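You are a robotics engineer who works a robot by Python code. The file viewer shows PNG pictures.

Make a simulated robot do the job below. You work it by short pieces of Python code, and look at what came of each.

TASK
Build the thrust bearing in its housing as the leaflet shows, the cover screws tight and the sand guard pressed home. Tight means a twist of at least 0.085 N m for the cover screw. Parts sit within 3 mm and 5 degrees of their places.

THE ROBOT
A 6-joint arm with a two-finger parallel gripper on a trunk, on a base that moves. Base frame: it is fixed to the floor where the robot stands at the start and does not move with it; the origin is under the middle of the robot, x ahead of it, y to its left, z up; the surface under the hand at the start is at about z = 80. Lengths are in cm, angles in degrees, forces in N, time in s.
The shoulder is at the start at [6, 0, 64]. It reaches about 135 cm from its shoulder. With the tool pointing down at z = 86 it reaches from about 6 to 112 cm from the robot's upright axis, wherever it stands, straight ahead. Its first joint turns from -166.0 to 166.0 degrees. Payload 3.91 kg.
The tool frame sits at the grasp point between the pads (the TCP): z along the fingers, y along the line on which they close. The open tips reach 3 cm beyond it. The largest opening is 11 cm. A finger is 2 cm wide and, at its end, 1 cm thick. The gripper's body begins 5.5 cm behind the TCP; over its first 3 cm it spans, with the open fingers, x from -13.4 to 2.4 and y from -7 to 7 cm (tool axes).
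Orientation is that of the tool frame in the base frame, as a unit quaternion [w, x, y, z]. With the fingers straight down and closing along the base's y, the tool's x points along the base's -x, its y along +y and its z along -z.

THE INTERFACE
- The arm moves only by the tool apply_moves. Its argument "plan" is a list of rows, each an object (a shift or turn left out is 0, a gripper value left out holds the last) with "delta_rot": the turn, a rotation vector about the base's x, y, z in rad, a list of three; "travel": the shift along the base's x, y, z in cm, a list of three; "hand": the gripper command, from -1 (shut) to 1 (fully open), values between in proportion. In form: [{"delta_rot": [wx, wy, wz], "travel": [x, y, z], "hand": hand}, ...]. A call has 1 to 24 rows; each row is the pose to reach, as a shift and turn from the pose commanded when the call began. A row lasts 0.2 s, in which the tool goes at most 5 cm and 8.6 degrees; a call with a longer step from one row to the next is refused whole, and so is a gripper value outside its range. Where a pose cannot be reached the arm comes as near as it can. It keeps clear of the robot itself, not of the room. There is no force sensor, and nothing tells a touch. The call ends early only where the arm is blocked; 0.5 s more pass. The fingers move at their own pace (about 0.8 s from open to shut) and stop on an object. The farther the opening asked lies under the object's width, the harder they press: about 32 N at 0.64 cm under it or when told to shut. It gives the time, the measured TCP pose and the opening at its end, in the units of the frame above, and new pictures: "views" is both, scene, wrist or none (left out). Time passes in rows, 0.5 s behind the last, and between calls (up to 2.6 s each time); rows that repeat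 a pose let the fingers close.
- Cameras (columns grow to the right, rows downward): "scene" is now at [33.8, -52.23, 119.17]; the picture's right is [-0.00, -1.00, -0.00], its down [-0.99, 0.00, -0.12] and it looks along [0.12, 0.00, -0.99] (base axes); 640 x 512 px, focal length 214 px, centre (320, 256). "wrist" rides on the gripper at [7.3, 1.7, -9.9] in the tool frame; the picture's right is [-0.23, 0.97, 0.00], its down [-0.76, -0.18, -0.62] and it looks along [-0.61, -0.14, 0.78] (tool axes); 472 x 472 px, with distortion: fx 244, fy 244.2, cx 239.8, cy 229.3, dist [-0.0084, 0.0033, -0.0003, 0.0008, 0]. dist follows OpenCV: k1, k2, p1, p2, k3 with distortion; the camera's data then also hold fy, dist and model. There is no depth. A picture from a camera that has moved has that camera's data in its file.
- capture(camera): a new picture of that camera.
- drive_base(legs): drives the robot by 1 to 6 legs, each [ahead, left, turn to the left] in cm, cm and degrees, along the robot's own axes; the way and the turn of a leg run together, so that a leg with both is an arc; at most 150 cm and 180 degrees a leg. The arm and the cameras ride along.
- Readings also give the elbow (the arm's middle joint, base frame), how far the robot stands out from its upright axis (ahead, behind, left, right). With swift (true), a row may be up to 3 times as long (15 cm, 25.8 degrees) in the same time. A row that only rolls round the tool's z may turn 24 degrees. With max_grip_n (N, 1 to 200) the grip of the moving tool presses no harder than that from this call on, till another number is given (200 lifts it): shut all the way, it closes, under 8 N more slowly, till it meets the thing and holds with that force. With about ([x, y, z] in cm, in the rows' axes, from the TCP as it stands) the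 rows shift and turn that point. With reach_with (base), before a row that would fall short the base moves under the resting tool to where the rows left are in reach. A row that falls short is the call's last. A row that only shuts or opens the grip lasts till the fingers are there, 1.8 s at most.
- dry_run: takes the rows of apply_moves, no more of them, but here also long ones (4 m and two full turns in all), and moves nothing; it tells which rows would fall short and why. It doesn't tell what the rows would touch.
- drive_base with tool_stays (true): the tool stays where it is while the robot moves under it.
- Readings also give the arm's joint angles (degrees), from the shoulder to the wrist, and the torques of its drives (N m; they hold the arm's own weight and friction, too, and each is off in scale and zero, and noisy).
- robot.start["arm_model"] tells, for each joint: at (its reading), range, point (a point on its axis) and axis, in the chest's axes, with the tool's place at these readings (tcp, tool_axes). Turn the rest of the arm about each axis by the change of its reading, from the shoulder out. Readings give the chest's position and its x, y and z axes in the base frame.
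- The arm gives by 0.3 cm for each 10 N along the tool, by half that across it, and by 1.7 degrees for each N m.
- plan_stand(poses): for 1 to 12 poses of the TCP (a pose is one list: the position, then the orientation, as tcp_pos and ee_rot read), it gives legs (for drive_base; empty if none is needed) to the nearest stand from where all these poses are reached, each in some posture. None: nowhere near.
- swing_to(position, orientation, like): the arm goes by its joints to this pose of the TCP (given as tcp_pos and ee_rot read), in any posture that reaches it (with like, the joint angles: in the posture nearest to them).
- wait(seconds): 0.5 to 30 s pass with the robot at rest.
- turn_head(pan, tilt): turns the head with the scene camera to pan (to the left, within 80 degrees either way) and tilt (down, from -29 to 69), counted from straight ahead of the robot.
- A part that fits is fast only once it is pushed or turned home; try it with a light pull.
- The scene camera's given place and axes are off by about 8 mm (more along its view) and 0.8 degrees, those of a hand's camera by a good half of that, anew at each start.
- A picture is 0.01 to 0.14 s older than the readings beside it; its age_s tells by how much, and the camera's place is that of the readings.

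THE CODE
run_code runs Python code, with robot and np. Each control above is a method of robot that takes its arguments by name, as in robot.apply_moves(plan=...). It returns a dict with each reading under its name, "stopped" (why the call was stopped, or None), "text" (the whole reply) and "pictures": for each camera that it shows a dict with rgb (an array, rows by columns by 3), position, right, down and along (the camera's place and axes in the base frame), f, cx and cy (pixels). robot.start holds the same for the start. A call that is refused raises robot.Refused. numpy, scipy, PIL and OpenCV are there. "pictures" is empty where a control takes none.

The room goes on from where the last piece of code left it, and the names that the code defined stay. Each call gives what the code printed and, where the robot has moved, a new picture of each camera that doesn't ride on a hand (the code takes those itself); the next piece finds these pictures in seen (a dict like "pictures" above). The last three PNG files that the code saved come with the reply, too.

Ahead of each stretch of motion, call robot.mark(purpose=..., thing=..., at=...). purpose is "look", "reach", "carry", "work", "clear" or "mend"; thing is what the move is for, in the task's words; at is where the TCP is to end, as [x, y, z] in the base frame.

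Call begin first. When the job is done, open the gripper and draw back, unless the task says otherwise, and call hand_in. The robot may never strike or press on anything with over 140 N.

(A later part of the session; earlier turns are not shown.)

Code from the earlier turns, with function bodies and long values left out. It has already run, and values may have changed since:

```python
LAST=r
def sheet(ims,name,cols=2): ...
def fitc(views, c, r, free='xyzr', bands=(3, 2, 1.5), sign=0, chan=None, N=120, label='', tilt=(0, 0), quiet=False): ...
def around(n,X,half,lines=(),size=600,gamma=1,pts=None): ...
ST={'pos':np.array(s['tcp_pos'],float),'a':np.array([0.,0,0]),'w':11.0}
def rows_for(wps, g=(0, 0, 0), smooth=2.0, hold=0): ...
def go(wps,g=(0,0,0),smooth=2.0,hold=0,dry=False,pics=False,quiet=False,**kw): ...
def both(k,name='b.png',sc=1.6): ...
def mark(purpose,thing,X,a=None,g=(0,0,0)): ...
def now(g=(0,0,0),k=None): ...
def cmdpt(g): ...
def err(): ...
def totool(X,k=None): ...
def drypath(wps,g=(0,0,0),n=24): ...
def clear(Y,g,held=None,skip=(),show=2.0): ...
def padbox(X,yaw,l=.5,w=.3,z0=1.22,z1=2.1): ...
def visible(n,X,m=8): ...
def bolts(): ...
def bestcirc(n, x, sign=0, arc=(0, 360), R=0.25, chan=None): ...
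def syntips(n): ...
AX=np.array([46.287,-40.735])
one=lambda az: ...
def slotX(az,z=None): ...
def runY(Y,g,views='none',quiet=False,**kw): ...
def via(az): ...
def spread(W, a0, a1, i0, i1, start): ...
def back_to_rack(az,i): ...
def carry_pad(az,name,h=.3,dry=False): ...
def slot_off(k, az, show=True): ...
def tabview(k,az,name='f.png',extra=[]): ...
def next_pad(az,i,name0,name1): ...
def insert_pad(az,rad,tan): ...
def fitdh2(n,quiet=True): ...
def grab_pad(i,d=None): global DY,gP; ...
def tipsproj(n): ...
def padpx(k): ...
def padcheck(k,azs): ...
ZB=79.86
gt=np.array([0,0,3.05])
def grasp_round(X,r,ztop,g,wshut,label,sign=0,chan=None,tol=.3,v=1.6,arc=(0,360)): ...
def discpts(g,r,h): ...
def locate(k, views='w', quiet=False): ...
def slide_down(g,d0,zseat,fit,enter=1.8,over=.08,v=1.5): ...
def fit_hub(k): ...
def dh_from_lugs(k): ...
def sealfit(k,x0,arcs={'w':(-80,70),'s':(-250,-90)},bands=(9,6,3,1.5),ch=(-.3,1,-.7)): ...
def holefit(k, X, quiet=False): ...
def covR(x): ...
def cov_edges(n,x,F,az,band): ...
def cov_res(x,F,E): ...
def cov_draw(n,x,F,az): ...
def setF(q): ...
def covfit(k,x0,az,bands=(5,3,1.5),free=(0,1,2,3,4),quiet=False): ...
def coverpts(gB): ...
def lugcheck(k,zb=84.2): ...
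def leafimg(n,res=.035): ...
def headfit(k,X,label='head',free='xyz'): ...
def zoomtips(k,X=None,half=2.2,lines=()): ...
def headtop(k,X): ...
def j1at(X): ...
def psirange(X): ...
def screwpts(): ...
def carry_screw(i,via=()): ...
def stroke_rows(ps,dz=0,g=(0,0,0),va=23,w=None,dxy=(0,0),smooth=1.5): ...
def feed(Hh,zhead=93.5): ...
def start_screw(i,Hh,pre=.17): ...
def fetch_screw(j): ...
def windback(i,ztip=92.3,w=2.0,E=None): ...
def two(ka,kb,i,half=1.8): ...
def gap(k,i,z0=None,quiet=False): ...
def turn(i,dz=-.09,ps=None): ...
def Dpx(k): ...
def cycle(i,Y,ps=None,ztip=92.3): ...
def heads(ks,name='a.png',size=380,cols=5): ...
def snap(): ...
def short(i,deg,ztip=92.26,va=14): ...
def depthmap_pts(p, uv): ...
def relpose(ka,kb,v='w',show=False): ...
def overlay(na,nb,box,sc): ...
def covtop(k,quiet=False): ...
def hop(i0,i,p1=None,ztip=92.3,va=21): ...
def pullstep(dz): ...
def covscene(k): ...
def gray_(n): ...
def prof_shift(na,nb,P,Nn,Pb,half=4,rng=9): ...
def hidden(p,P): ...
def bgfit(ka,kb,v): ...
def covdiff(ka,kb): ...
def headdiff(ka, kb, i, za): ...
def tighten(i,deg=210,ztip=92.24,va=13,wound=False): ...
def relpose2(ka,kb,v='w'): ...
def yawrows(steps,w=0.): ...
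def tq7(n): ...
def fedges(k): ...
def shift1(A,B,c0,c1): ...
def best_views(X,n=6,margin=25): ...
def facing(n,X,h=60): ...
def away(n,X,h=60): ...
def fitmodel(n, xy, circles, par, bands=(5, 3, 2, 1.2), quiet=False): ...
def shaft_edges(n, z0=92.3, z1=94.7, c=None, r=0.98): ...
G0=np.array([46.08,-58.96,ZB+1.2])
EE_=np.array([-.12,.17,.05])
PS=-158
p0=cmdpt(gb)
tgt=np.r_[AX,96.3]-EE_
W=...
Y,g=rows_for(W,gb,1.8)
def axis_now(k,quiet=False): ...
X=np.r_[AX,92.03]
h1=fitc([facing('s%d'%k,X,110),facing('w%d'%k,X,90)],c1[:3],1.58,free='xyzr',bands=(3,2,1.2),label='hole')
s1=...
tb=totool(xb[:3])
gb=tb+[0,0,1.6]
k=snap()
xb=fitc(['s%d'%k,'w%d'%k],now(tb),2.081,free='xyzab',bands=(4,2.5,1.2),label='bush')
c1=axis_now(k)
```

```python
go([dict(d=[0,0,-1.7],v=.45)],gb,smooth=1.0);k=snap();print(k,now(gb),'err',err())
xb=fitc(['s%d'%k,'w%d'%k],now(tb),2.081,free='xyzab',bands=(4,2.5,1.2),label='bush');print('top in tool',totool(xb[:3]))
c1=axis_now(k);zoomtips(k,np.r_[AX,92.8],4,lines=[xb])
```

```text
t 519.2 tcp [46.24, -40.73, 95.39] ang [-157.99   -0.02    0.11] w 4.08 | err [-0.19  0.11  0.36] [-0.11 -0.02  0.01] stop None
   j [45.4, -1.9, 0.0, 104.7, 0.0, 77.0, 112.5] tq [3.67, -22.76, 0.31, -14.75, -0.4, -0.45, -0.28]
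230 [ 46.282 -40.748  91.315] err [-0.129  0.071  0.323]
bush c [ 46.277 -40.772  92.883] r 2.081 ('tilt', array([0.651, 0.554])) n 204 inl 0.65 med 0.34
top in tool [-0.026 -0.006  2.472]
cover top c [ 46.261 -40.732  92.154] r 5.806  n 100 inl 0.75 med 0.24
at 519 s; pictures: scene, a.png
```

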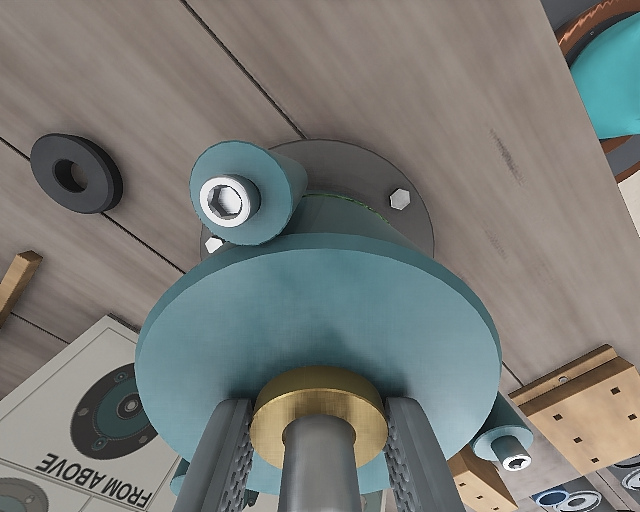

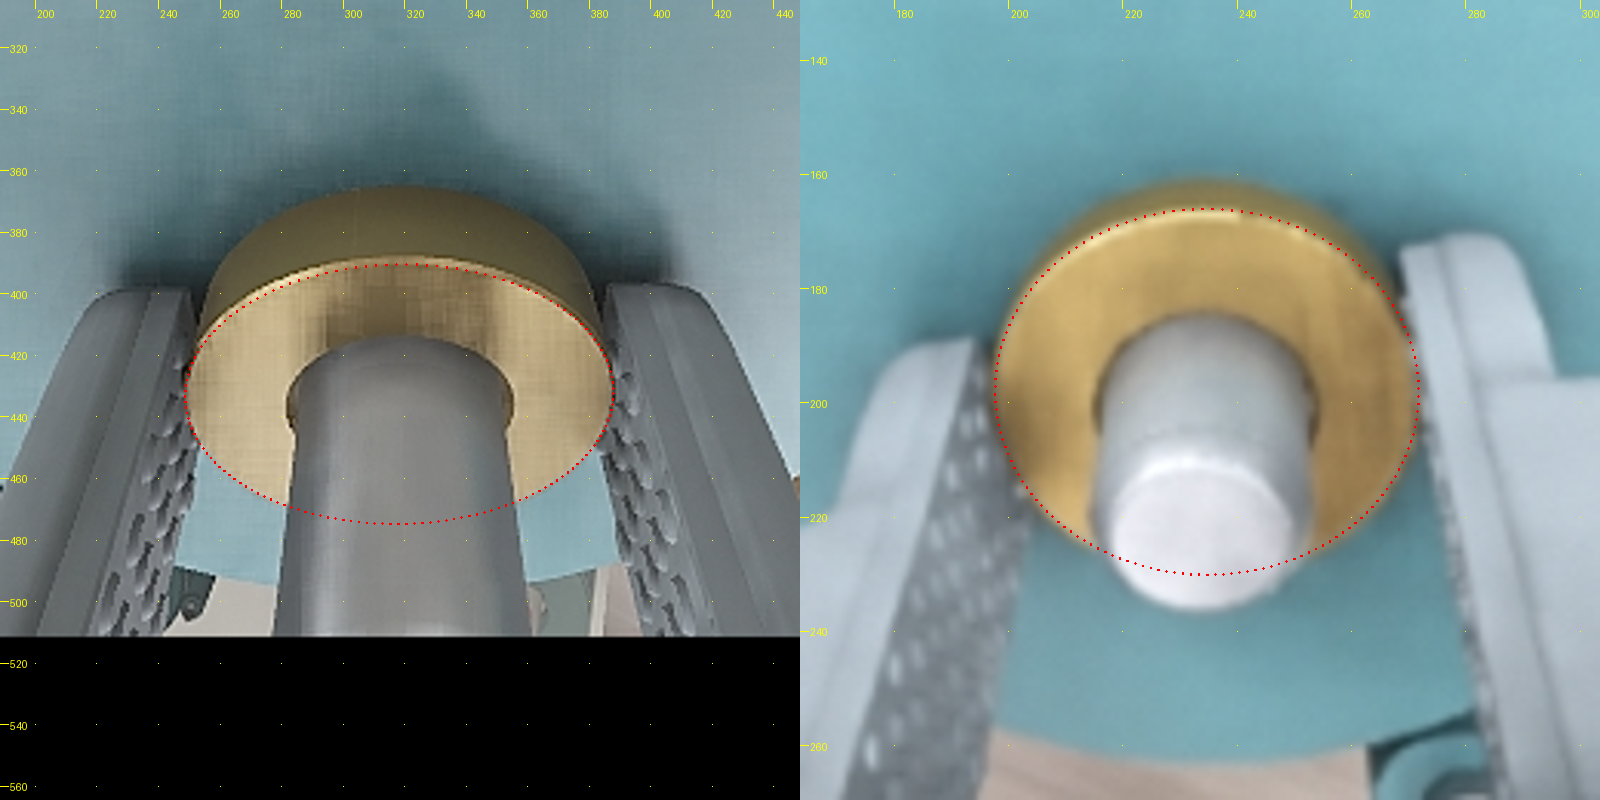

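```python
g=gt.copy();p0=cmdpt(g)
W=[dict(w=5.4,d=[0,0,.3],n=2),dict(p=p0+[0,-.1,4.2],w=6,v=2.4),dict(p=[46.4,-47,96.6],w=7.2,v=3.6),dict(p=[46.25,-56.5,94],v=4),dict(p=np.r_[G0[:2],88.5]-EE_,v=3.6),dict(p=np.r_[G0[:2],82.3]-EE_,v=2.8)]
Y,g=rows_for(W,g,1.6);clear(Y,g,show=4.5);print(Y.round(1));print(drypath(W+[dict(d=[0,0,-2.2])],g)[:300])
```

```text
14 rows; near: {('wcam', 'leaflet'): (4.27, 13), ('fing', 'shaft'): (0.64, 14), ('fing', 'bench'): (2.44, 13), ('fing', 'cover'): (0.03, 14), ('fing', 'set screws'): (2.99, 2)}
[[  46.4  -40.8   92.  -158.     0.     0.     3.5]
 [  46.4  -40.8   92.2 -158.     0.     0.     4.4]
 [  46.4  -40.9   92.8 -158.     0.     0.     5.3]
 [  46.4  -40.9   94.7 -158.     0.     0.     5.8]
 [  46.4  -42.4   96.1 -158.     0.     0.     6.3]
 [  46.4  -45.5   96.4 -158.     0.     0.     6.9]
 [  46.4  -49.1   96.  -158.     0.     0.     7.2]
 [  46.3  -52.7   95.  -158.     0.     0.     7.2]
 [  46.3  -55.9   93.7 -158.     0.     0.     7.2]
 [  46.2  -57.9   91.1 -158.     0.     0.     7.2]
 [  46.2  -58.9   88.1 -158.     0.     0.     7.2]
 [  46.2  -59.1   85.4 -158.     0.     0.     7.2]
 [  46.2  -59.1   83.1 -158.     0.     0.     7.2]
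 [  46.2  -59.1   82.2 -158.     0.     0.     7.2]]
every row is in reach
at 519 s; pictures: scene
```

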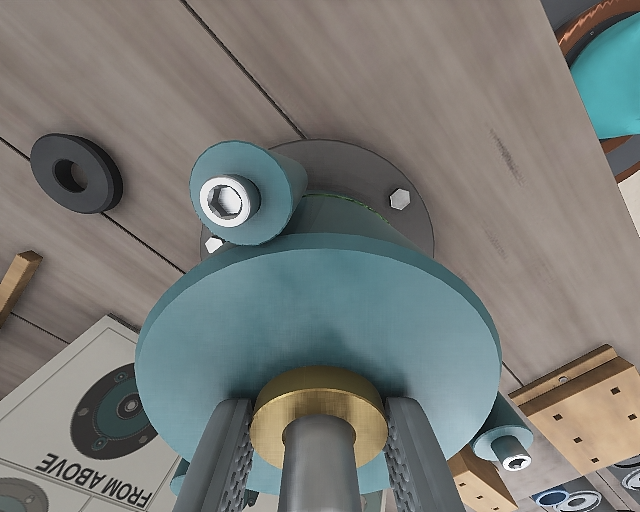

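```python
mark('clear','brass bush',p0+[0,0,4.5],[PS,0],gt)
runY(np.r_[ST['pos']+[0,0,.3],ST['a'],5.6][None],np.zeros(3),quiet=True);k=snap()
xb=fitc(['s%d'%k,'w%d'%k],np.r_[AX,92.85],2.081,free='xyzab',bands=(4,2.5,1.2),label='bush');c1=axis_now(k);zoomtips(k,np.r_[AX,92.8],4,lines=[xb])
if xb[2]<93.0:
    g=gt.copy();p0=cmdpt(g)
    W=[dict(p=p0+[0,0,4.4],w=6.2,v=2.4),dict(p=[46.4,-47,97.0],w=7.2,v=3.6),dict(p=[46.25,-56.5,94.2],v=4),dict(p=np.r_[G0[:2],88.5]-EE_,v=3.6),dict(p=np.r_[G0[:2],82.3]-EE_,v=2.8)]
    Y,g=rows_for(W,g,1.6);clear(Y,g,show=4.5)
    mark('reach','sand guard',np.r_[G0[:2],ZB+.3],[PS,0],gt)
    runY(Y,g);k=snap();print(k)
    xg=fitc(['s%d'%k,'w%d'%k],G0,2.4,free='xy',bands=(6,3,1.5),label='guard');print('tips',now(gt),'err',err())
    sheet([around('s%d'%k,G0,5,lines=[xg],size=800,gamma=.6),around('w%d'%k,G0,5,lines=[xg],size=800,gamma=.7)],'b.png')
```

```text
bush c [ 46.262 -40.779  92.856] r 2.081 ('tilt', array([0.539, 0.568])) n 205 inl 0.72 med 0.27
cover top c [ 46.425 -40.7    92.04 ] r 5.971  n 122 inl 0.78 med 0.27
12 rows; near: {('wcam', 'leaflet'): (4.27, 11), ('fing', 'shaft'): (1.52, 2), ('fing', 'bench'): (2.44, 11), ('fing', 'cover'): (1.01, 12), ('fing', 'set screws'): (2.81, 12)}
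t 523.3 tcp [45.91, -59.05, 85.29] ang [-157.85   -0.07   -0.25] w 7.16 | err [-0.29  0.08 -0.01] [0.2  0.16 0.15] stop None
   j [55.9, 13.3, 0.0, 97.2, -0.1, 69.6, 102.0] tq [1.6, -45.66, 0.2, -16.58, 0.08, -0.18, -0.22]
232
guard c [ 46.154 -59.013  81.06 ] r 2.400  n 211 inl 0.52 med 0.42
tips [ 45.962 -59.017  82.26 ] err [-0.232  0.106  0.01 ]
at 523 s; pictures: scene, a.png, b.png
```

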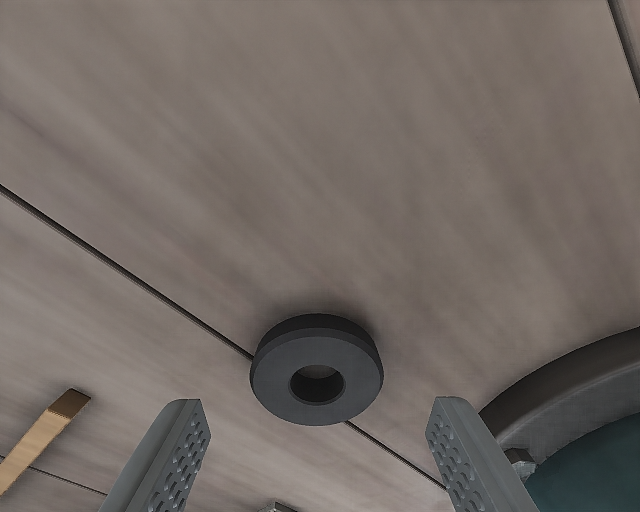

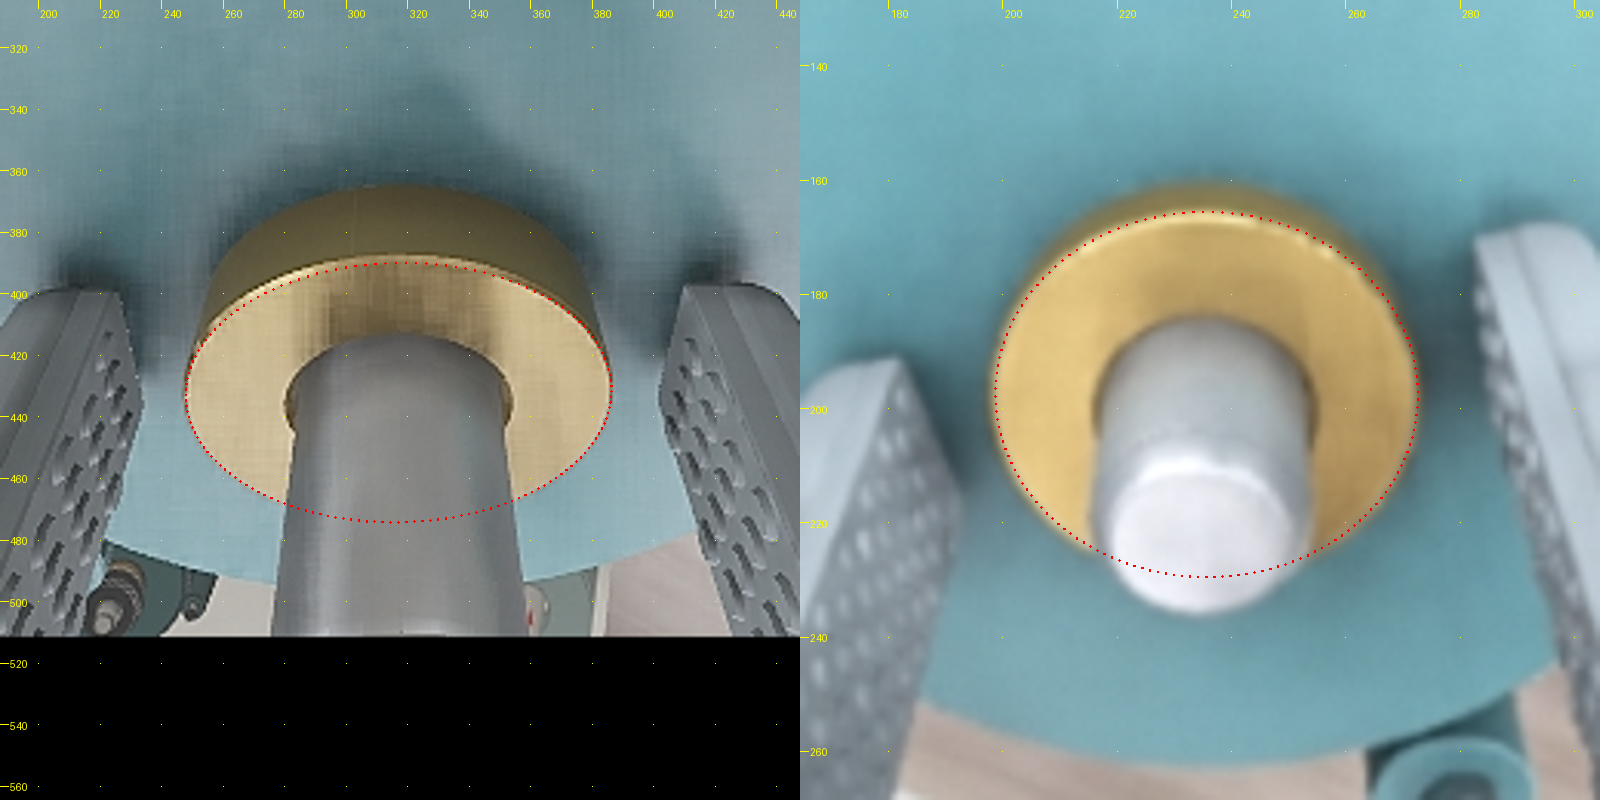

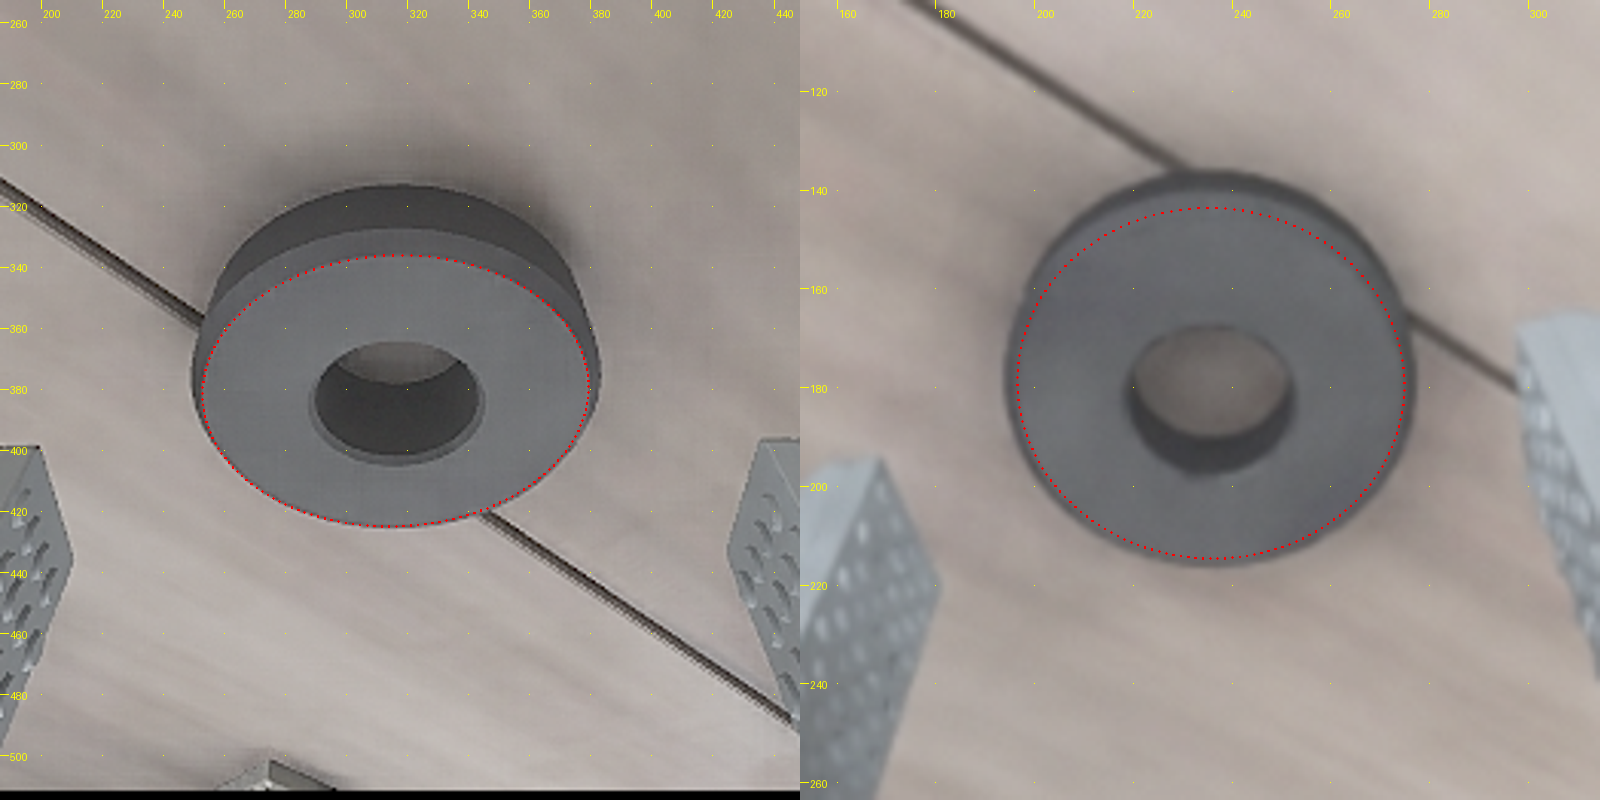

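```python
xg=fitc(['s%d'%k,'w%d'%k],xg[:3],2.4,free='xyz',bands=(2.5,1.5,1.2),label='guard')
d=np.r_[xg[:2],ZB+.3]-now(gt);d[0]-=.05;print(d)
go([dict(d=d,w=6.4,v=1.1)],gt,smooth=1.2);k=snap()
xg=fitc(['s%d'%k,'w%d'%k],xg[:3],2.4,free='xy',bands=(4,2.5,1.2),label='guard');xg=fitc(['s%d'%k,'w%d'%k],xg[:3],2.4,free='xyz',bands=(2.5,1.2),label='guard');t=totool(xg[:3]);print('top in tool',t)
if abs(t[0])<.3 and abs(t[1])<.3 and 1.9<t[2]<2.4:
    runY(np.r_[ST['pos'],ST['a'],4.2][None],np.zeros(3));k=snap()
    xg=fitc(['s%d'%k,'w%d'%k],xg[:3],2.4,free='xyz',bands=(4,2.5,1.2),label='guard');print('top in tool',totool(xg[:3]))
sheet([around('s%d'%k,xg[:3],4,lines=[xg],size=800,gamma=.6),around('w%d'%k,xg[:3],4,lines=[xg],size=800,gamma=.7)],'b.png')
```

```text
guard c [ 46.059 -59.035  81.145] r 2.400  n 211 inl 0.60 med 0.38
[ 0.047 -0.018 -2.1  ]
t 524.5 tcp [46.04, -59.04, 83.23] ang [-157.85   -0.14   -0.49] w 6.38 | err [-0.21  0.11  0.03] [0.41 0.31 0.15] stop None
   j [55.8, 14.1, 0.0, 98.4, -0.1, 67.7, 102.1] tq [1.88, -46.19, 0.1, -15.77, 0.09, -0.15, -0.2]
guard c [ 45.959 -59.051  81.145] r 2.400  n 184 inl 0.43 med 0.63
guard c [ 45.998 -59.     81.092] r 2.400  n 210 inl 0.48 med 0.51
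top in tool [-0.051 -0.102  2.132]
t 525.4 tcp [46.04, -59.01, 83.23] ang [-157.85   -0.13    0.09] w 5.05 | err [-0.21  0.14  0.03] [-0.13  0.09  0.15] stop None
   j [55.8, 14.0, 0.0, 98.6, -0.2, 67.3, 102.2] tq [2.05, -47.59, -0.5, -16.63, -0.08, -0.1, -0.32]
guard c [ 46.084 -59.044  81.125] r 2.400  n 206 inl 0.62 med 0.36
top in tool [-0.037 -0.002  2.11 ]
at 525 s; pictures: scene, b.png
```

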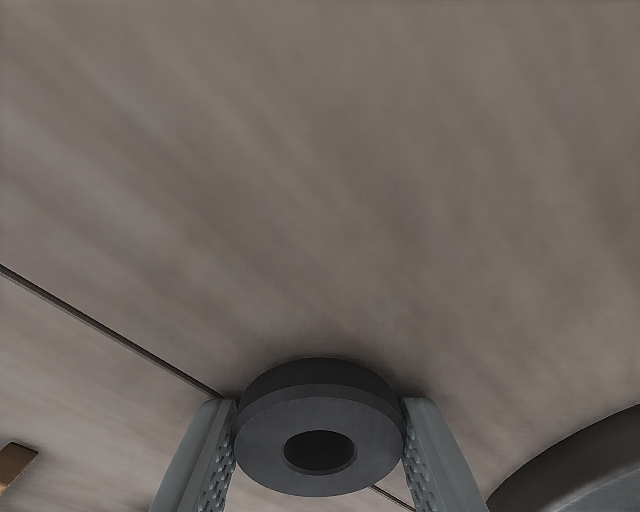

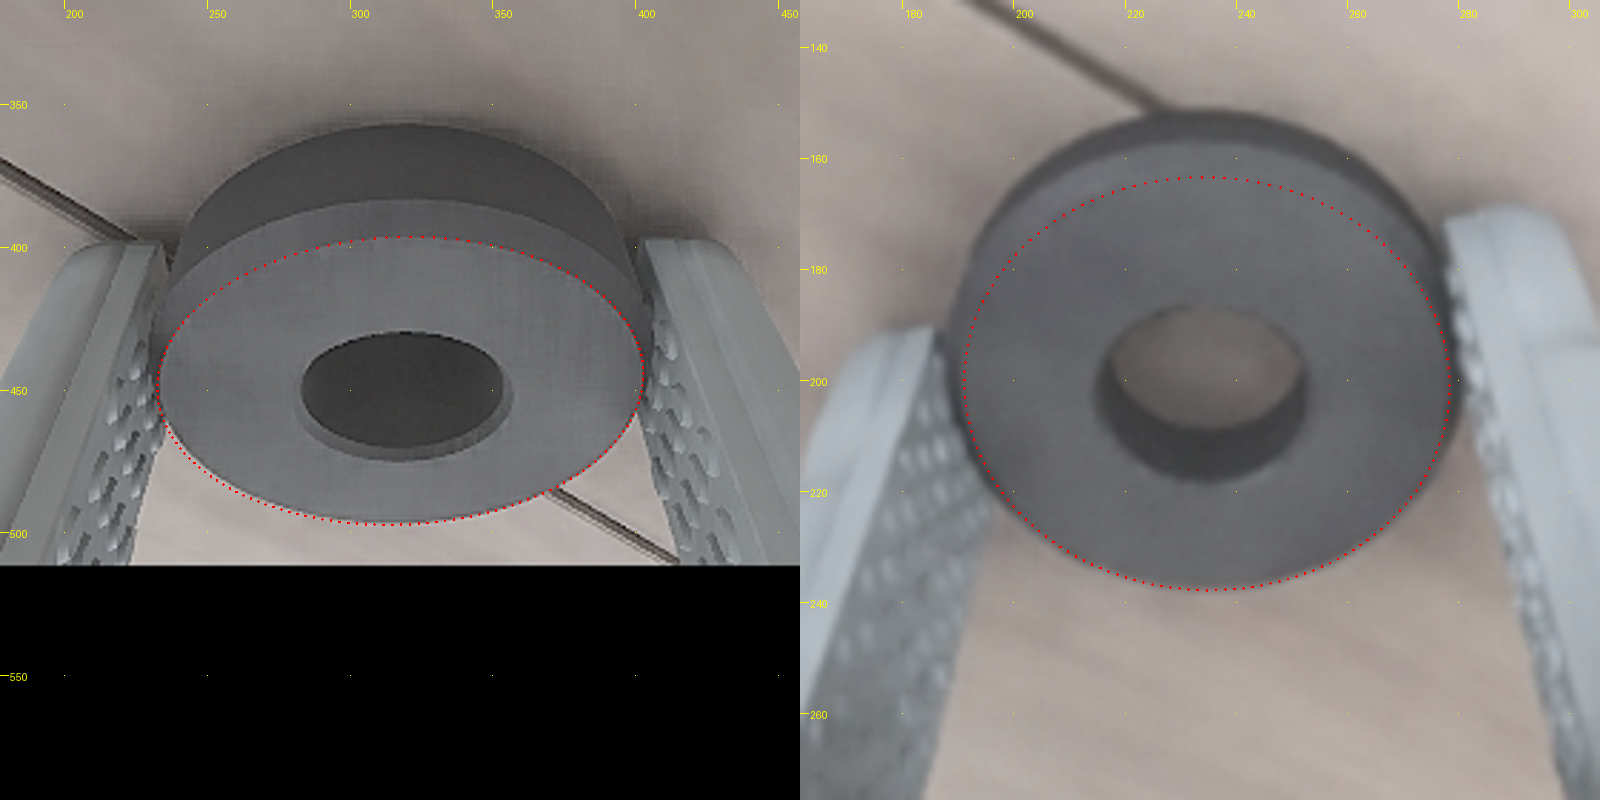

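```python
tg_=totool(xg[:3]);gg=tg_+[0,0,1.2];p0=cmdpt(gg)
tgt=np.array([46.38,-40.83,96.35])
W=[dict(p=p0+[0,0,4],v=2.2),dict(p=p0+[0,.5,14.5],v=3.8),dict(p=np.r_[p0[:2]+(tgt[:2]-p0[:2])*.3,97.8],v=3.8),dict(p=np.r_[tgt[:2],97.6],v=3.4),dict(p=tgt,v=1.0)]
Y,g=rows_for(W,gg,1.8);clear(Y,g,held=discpts(gg,2.6,1.2),show=4,skip=[('fing','bench'),('held','bench')])
mark('carry','sand guard',np.r_[AX,92.85],[PS,0],gg)
r=runY(Y,g);k=snap();print(k,now(gg),'err',err())
xg=fitc(['s%d'%k,'w%d'%k],now(tg_),2.4,free='xyzab',bands=(4,2.5,1.2),label='guard');print('top in tool',totool(xg[:3]))
X=np.r_[AX,92.85];xb=fitc([facing('s%d'%k,X,95),facing('w%d'%k,X,60)],X,2.081,free='xyz',bands=(4,2.5,1.2),label='bush')
s1=fitc([facing('s%d'%k,X,80)],np.r_[xb[:2],xb[2]+2.1],.8,free='xy',bands=(3,2,1.2),label='shaft top')
zoomtips(k,np.r_[AX,95],4.5,lines=[xg,xb,s1])
```

```text
14 rows; near: {('wcam', 'leaflet'): (3.87, 14), ('fing', 'shaft'): (1.81, 13), ('held', 'shaft'): (1.91, 13)}
t 528.6 tcp [46.17, -40.56, 99.95] ang [-157.85   -0.13    0.09] w 5.05 | err [-0.25  0.26  0.29] [-0.13  0.09  0.15] stop None
   j [45.2, -2.5, 0.0, 100.7, -0.2, 81.7, 112.7] tq [2.46, -26.64, 0.19, -16.65, 0.12, -0.12, -0.2]
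235 [ 46.196 -40.579  96.522] err [-0.177  0.257  0.172]
guard c [ 46.247 -40.63   97.741] r 2.400 ('tilt', array([0.157, 0.212])) n 228 inl 0.65 med 0.35
top in tool [-0.012  0.065  2.09 ]
bush c [ 46.264 -40.773  92.843] r 2.081  n 103 inl 0.77 med 0.29
shaft top c [ 46.378 -40.724  94.943] r 0.800  n 32 inl 0.50 med 0.51
at 529 s; pictures: scene, a.png
```

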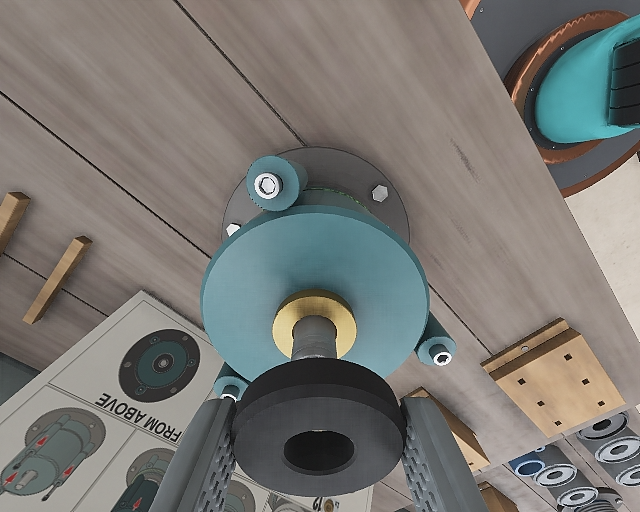

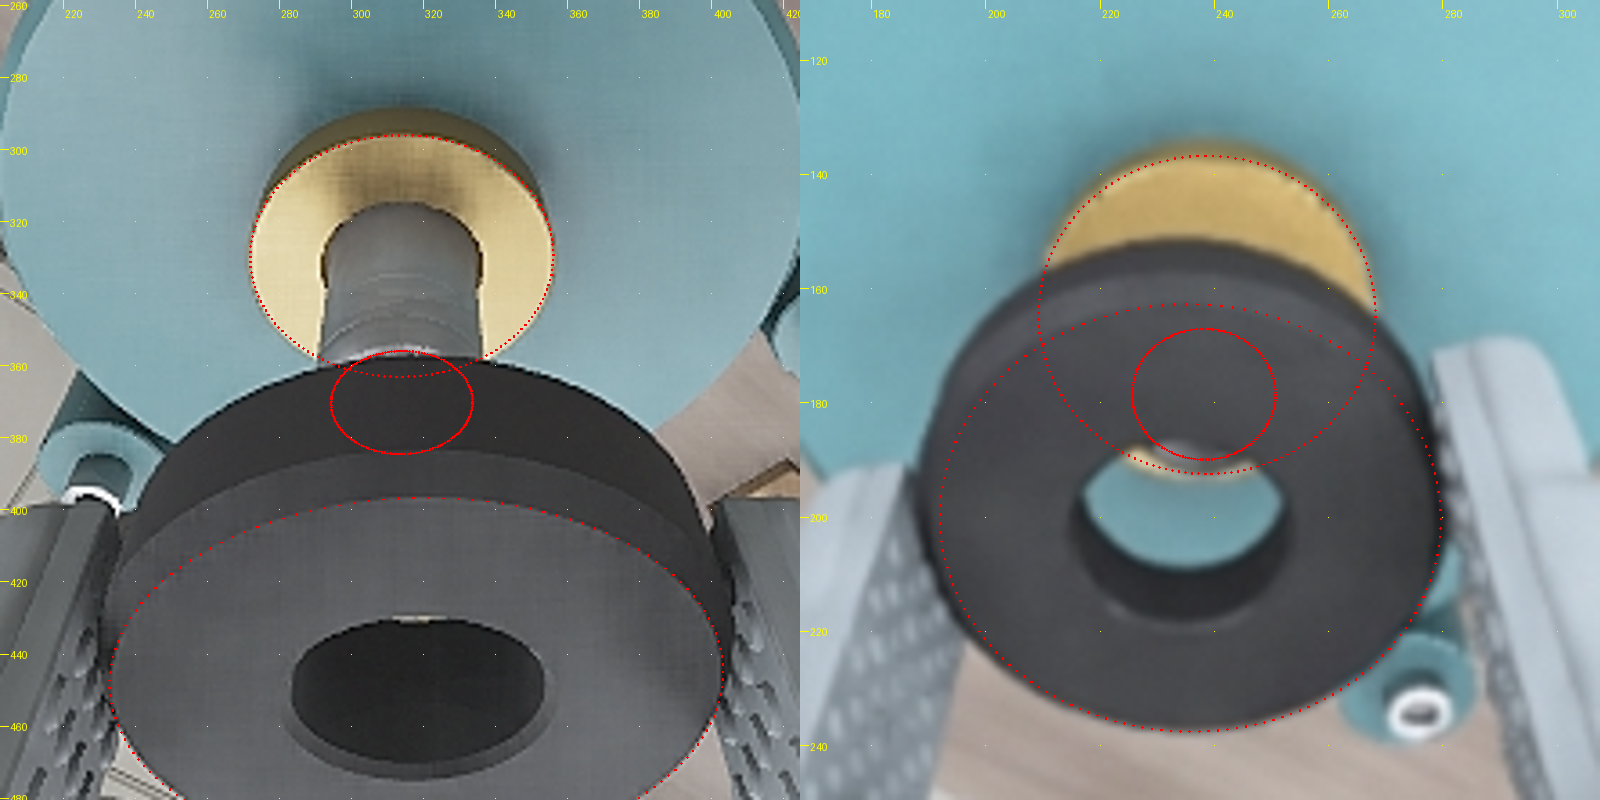

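```python
xg=fitc(['s%d'%k,'w%d'%k],xg[:3],2.4,free='xyz',bands=(2.5,1.2),label='guard');tg_=totool(xg[:3]);gg=tg_+[0,0,1.2];print(tg_)
TQ0=LAST['joint torques'][1]
go([dict(d=[.03,-.07,-.7],n=1.3),dict(d=[0,0,-1.4],v=.55)],gg,smooth=1.0);k=snap();print(k,now(gg),'err',err())
def guard_state(k):
    global xg
    xg=fitc(['s%d'%k,'w%d'%k],now(tg_),2.4,free='xyzab',bands=(4,2.5,1.2),label='guard');print('top in tool',totool(xg[:3]),'force %.0f N'%((LAST['joint torques'][1]+26.9)/.57))
    sheet([around('s%d'%k,xg[:3]-[0,0,.6],4.5,lines=[xg],size=800,gamma=.6),around('w%d'%k,xg[:3],4.5,lines=[xg],size=800,gamma=.7)],'a.png')
guard_state(k)
```

```text
guard c [ 46.247 -40.627  97.74 ] r 2.400  n 228 inl 0.56 med 0.43
[-0.011  0.062  2.092]
t 529.9 tcp [46.24, -40.76, 97.64] ang [-157.85   -0.13    0.09] w 5.05 | err [-0.21  0.13  0.08] [-0.13  0.09  0.15] stop None
   j [45.3, -2.1, 0.0, 102.6, -0.2, 79.5, 112.6] tq [3.26, -27.81, -0.68, -17.24, 0.07, -0.04, -0.27]
236 [ 46.31  -40.86   94.353] err [-0.143  0.098  0.085]
guard c [ 46.287 -40.799  95.544] r 2.400 ('tilt', array([0.345, 0.282])) n 228 inl 0.72 med 0.25
top in tool [-0.012 -0.001  2.101] force -2 N
at 530 s; pictures: scene, a.png
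```

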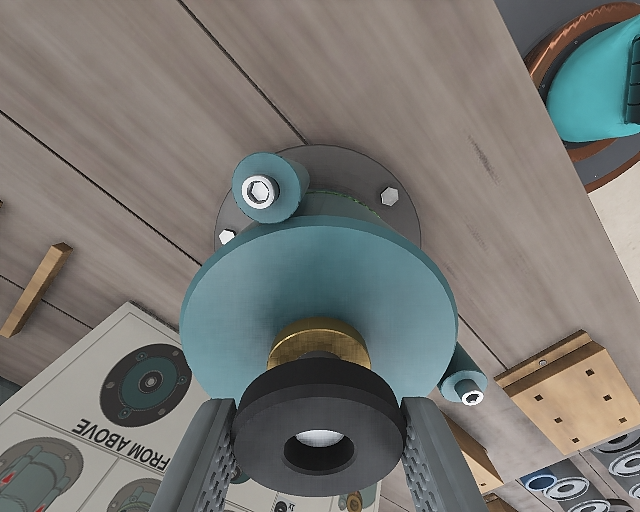

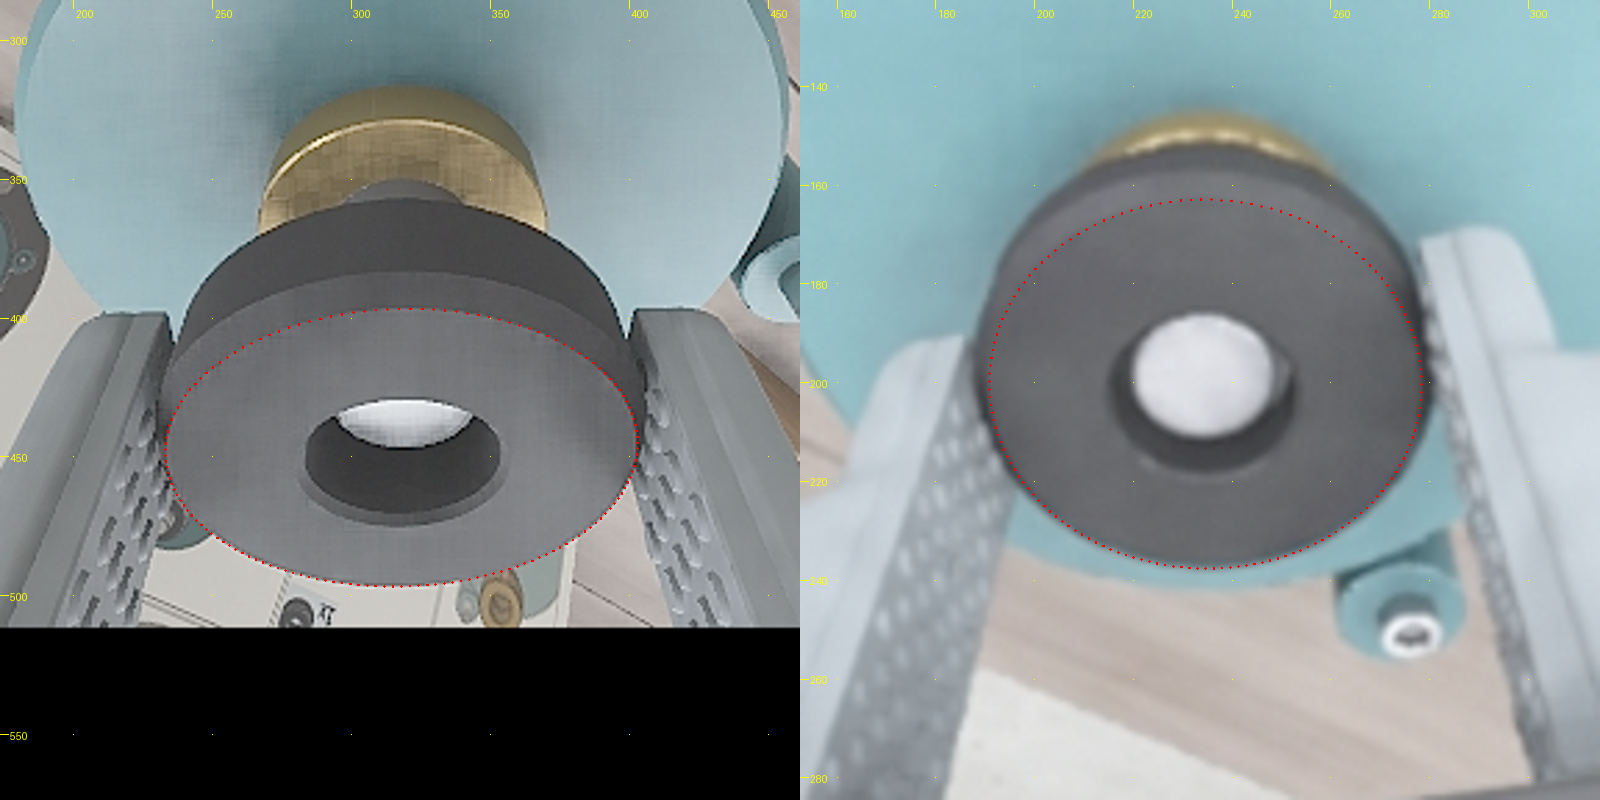

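```python
tg_=totool(xg[:3]);gg=tg_+[0,0,1.2]
mark('work','sand guard',np.r_[AX,92.85],[PS,0],gg)
go([dict(d=[0,0,-2.05],v=.35)],gg,smooth=1.0);k=snap();print(k,now(gg),'err',err());guard_state(k)
```

```text
t 531.6 tcp [46.19, -40.75, 96.4] ang [-157.85   -0.27    0.18] w 5.05 | err [-0.26  0.14  0.89] [-0.27  0.18  0.15] stop None
   j [45.3, -2.0, 0.0, 103.9, -0.3, 78.0, 112.6] tq [0.76, -14.59, -0.8, -8.97, 0.31, -0.33, -0.24]
237 [ 46.223 -40.753  93.006] err [-0.203  0.153  0.798]
guard c [ 46.225 -40.755  94.213] r 2.400 ('tilt', array([0.516, 0.477])) n 204 inl 0.72 med 0.27
top in tool [-0.015  0.005  2.094] force 22 N
at 532 s; pictures: scene, a.png
```

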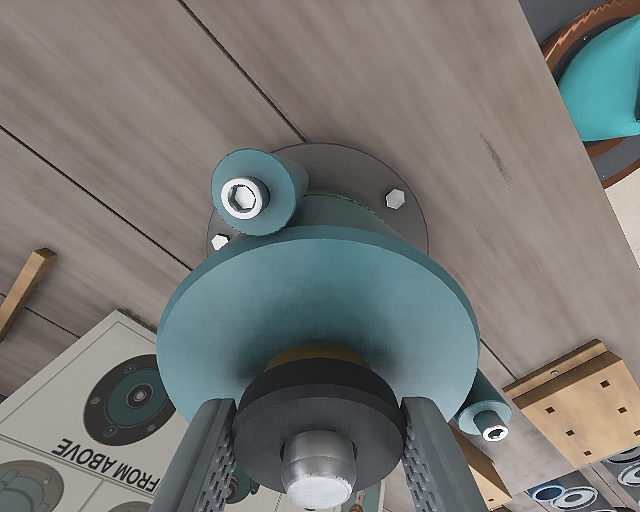

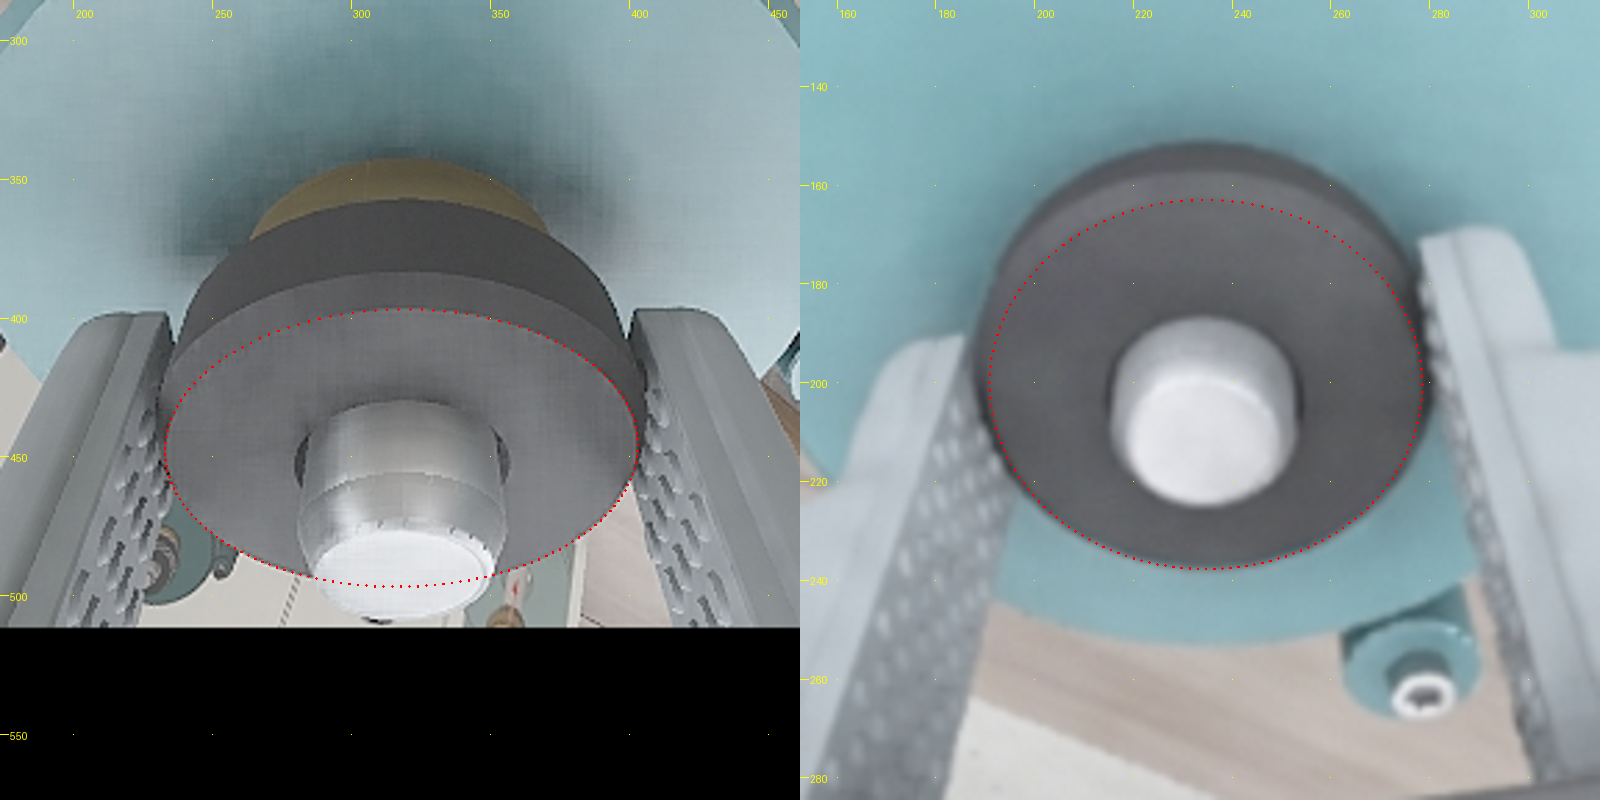

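```python
def heights(k):
    s,w='s%d'%k,'w%d'%k;X=np.r_[AX,94.2]
    a=fitc([s,w],xg[:3],2.4,free='xyz',bands=(2.5,1.2),quiet=True)
    st=fitc([s,w],np.r_[a[:2],a[2]+.78],.8,free='xyz',bands=(4,2.5,1.2),quiet=True)
    bb=fitc([facing(s,X,45)],np.r_[a[:2],92.05],2.1,free='z',bands=(4,2.5,1.2),quiet=True)
    gb_=fitc([facing(s,X,65)],np.r_[a[:2],a[2]-1.0],2.6,free='z',bands=(3,2,1.2),quiet=True)
    print(k,'guard top',a[:3].round(3),'shaft top',st[:3].round(3),'stands out %.3f'%(st[2]-a[2]),'| bush foot %.3f guard lower edge %.3f gap %.3f'%(bb[2],gb_[2],gb_[2]-.2-bb[2]-.8))
    return a,st,bb,gb_
L=heights(k)
go([dict(d=[0,0,-.55],v=.2)],gg,smooth=1.0);k=snap();print(k,now(gg),'err',err());guard_state(k);L=heights(k)
sheet([around('s%d'%k,xg[:3]-[0,0,.6],4,lines=L,size=900,gamma=.6),around('w%d'%k,xg[:3],4,lines=L[:2],size=900,gamma=.7)],'a.png')
```

```text
237 guard top [ 46.23  -40.754  94.226] shaft top [ 46.224 -40.733  94.988] stands out 0.762 | bush foot 92.126 guard lower edge 93.222 gap 0.096
t 532.8 tcp [46.28, -40.77, 95.84] ang [-157.74   -0.27    0.18] w 5.05 | err [-0.17  0.12  0.88] [-0.27  0.18  0.26] stop None
   j [45.2, -1.9, 0.0, 104.2, -0.3, 77.5, 112.6] tq [0.85, -12.48, 0.1, -8.09, 0.37, -0.52, -0.21]
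238 [ 46.288 -40.751  92.609] err [-0.14   0.157  0.95 ]
guard c [ 46.062 -40.845  93.967] r 2.400 ('tilt', array([0.549, 0.963])) n 143 inl 0.53 med 0.41
top in tool [-0.262  0.006  1.944] force 25 N
238 guard top [ 46.081 -40.888  93.992] shaft top [ 46.082 -40.795  94.764] stands out 0.772 | bush foot 92.159 guard lower edge 92.938 gap -0.221
at 533 s; pictures: scene, a.png
```

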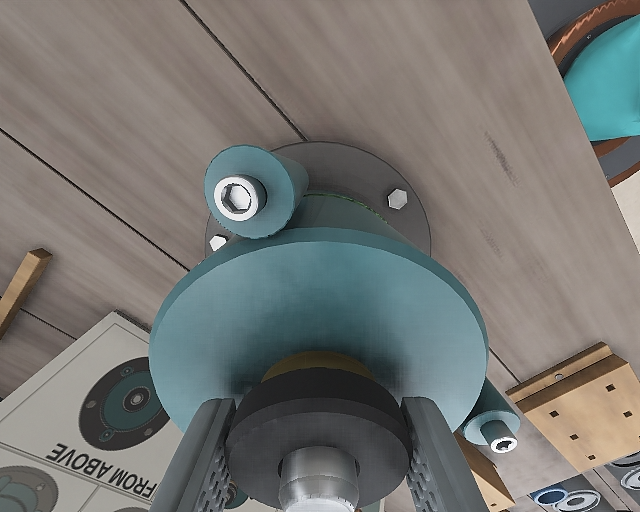

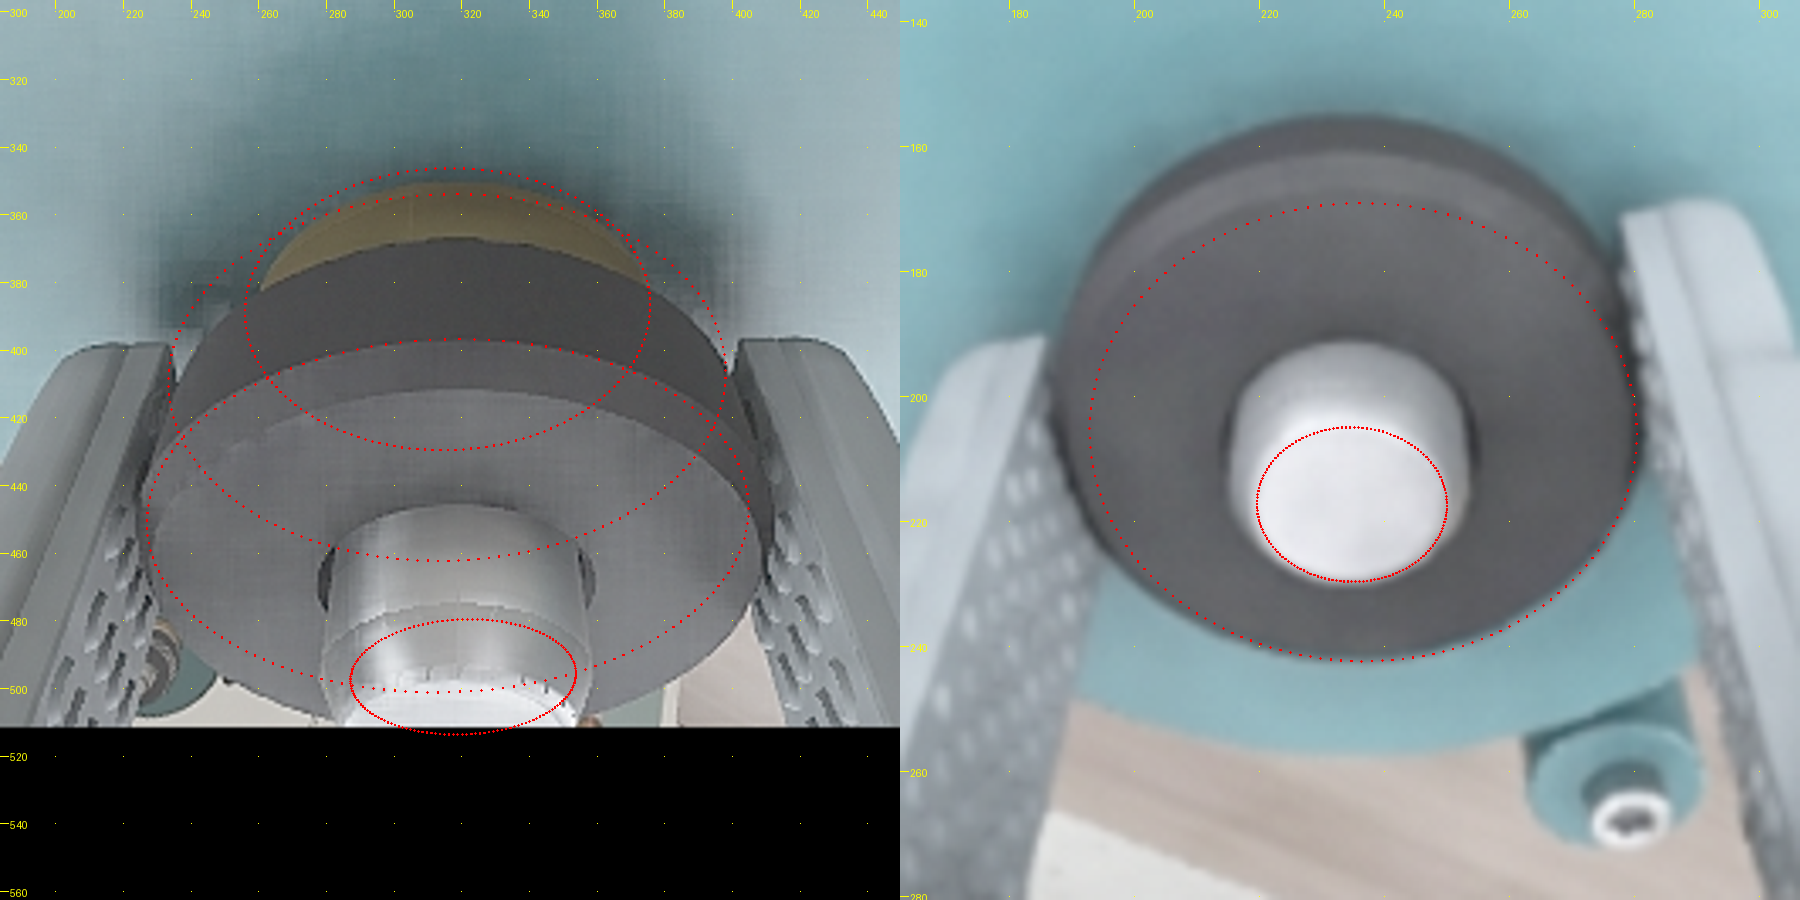

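```python
xg=fitc(['s%d'%k,'w%d'%k],np.r_[46.27,-40.75,94.2],2.4,free='xyz',bands=(4,2.5,1.2),label='guard');print(totool(xg[:3]));L=heights(k)
sheet([around('s%d'%k,xg[:3]-[0,0,.6],4,lines=L,size=900,gamma=.6),around('w%d'%k,xg[:3],4,lines=L[:2],size=900,gamma=.7)],'a.png')
# the leaflet's picture of the finished assembly
LP=np.array([62.2,-47,84.]);print(best_views(LP,12))
```

```text
guard c [ 46.259 -40.764  94.209] r 2.400  n 195 inl 0.59 med 0.39
[-0.05   0.006  1.701]
238 guard top [ 46.259 -40.765  94.209] shaft top [ 46.239 -40.74   94.972] stands out 0.763 | bush foot 92.110 guard lower edge 93.194 gap 0.084
[(np.float64(16.7), 's178', 79, 176), (np.float64(16.7), 's177', 79, 177), (np.float64(15.3), 's174', 65, -151), (np.float64(15.3), 's173', 65, -151), (np.float64(15.3), 's162', 65, -151), (np.float64(15.3), 's161', 64, -151), (np.float64(15.2), 's137', 65, -151), (np.float64(15.2), 's136', 65, -151), (np.float64(11.2), 'w179', 69, -155), (np.float64(11.1), 'w212', 69, -154), (np.float64(11.1), 'w211', 69, -154), (np.float64(11.1), 'w180', 69, -153)]
at 533 s; pictures: a.png
```

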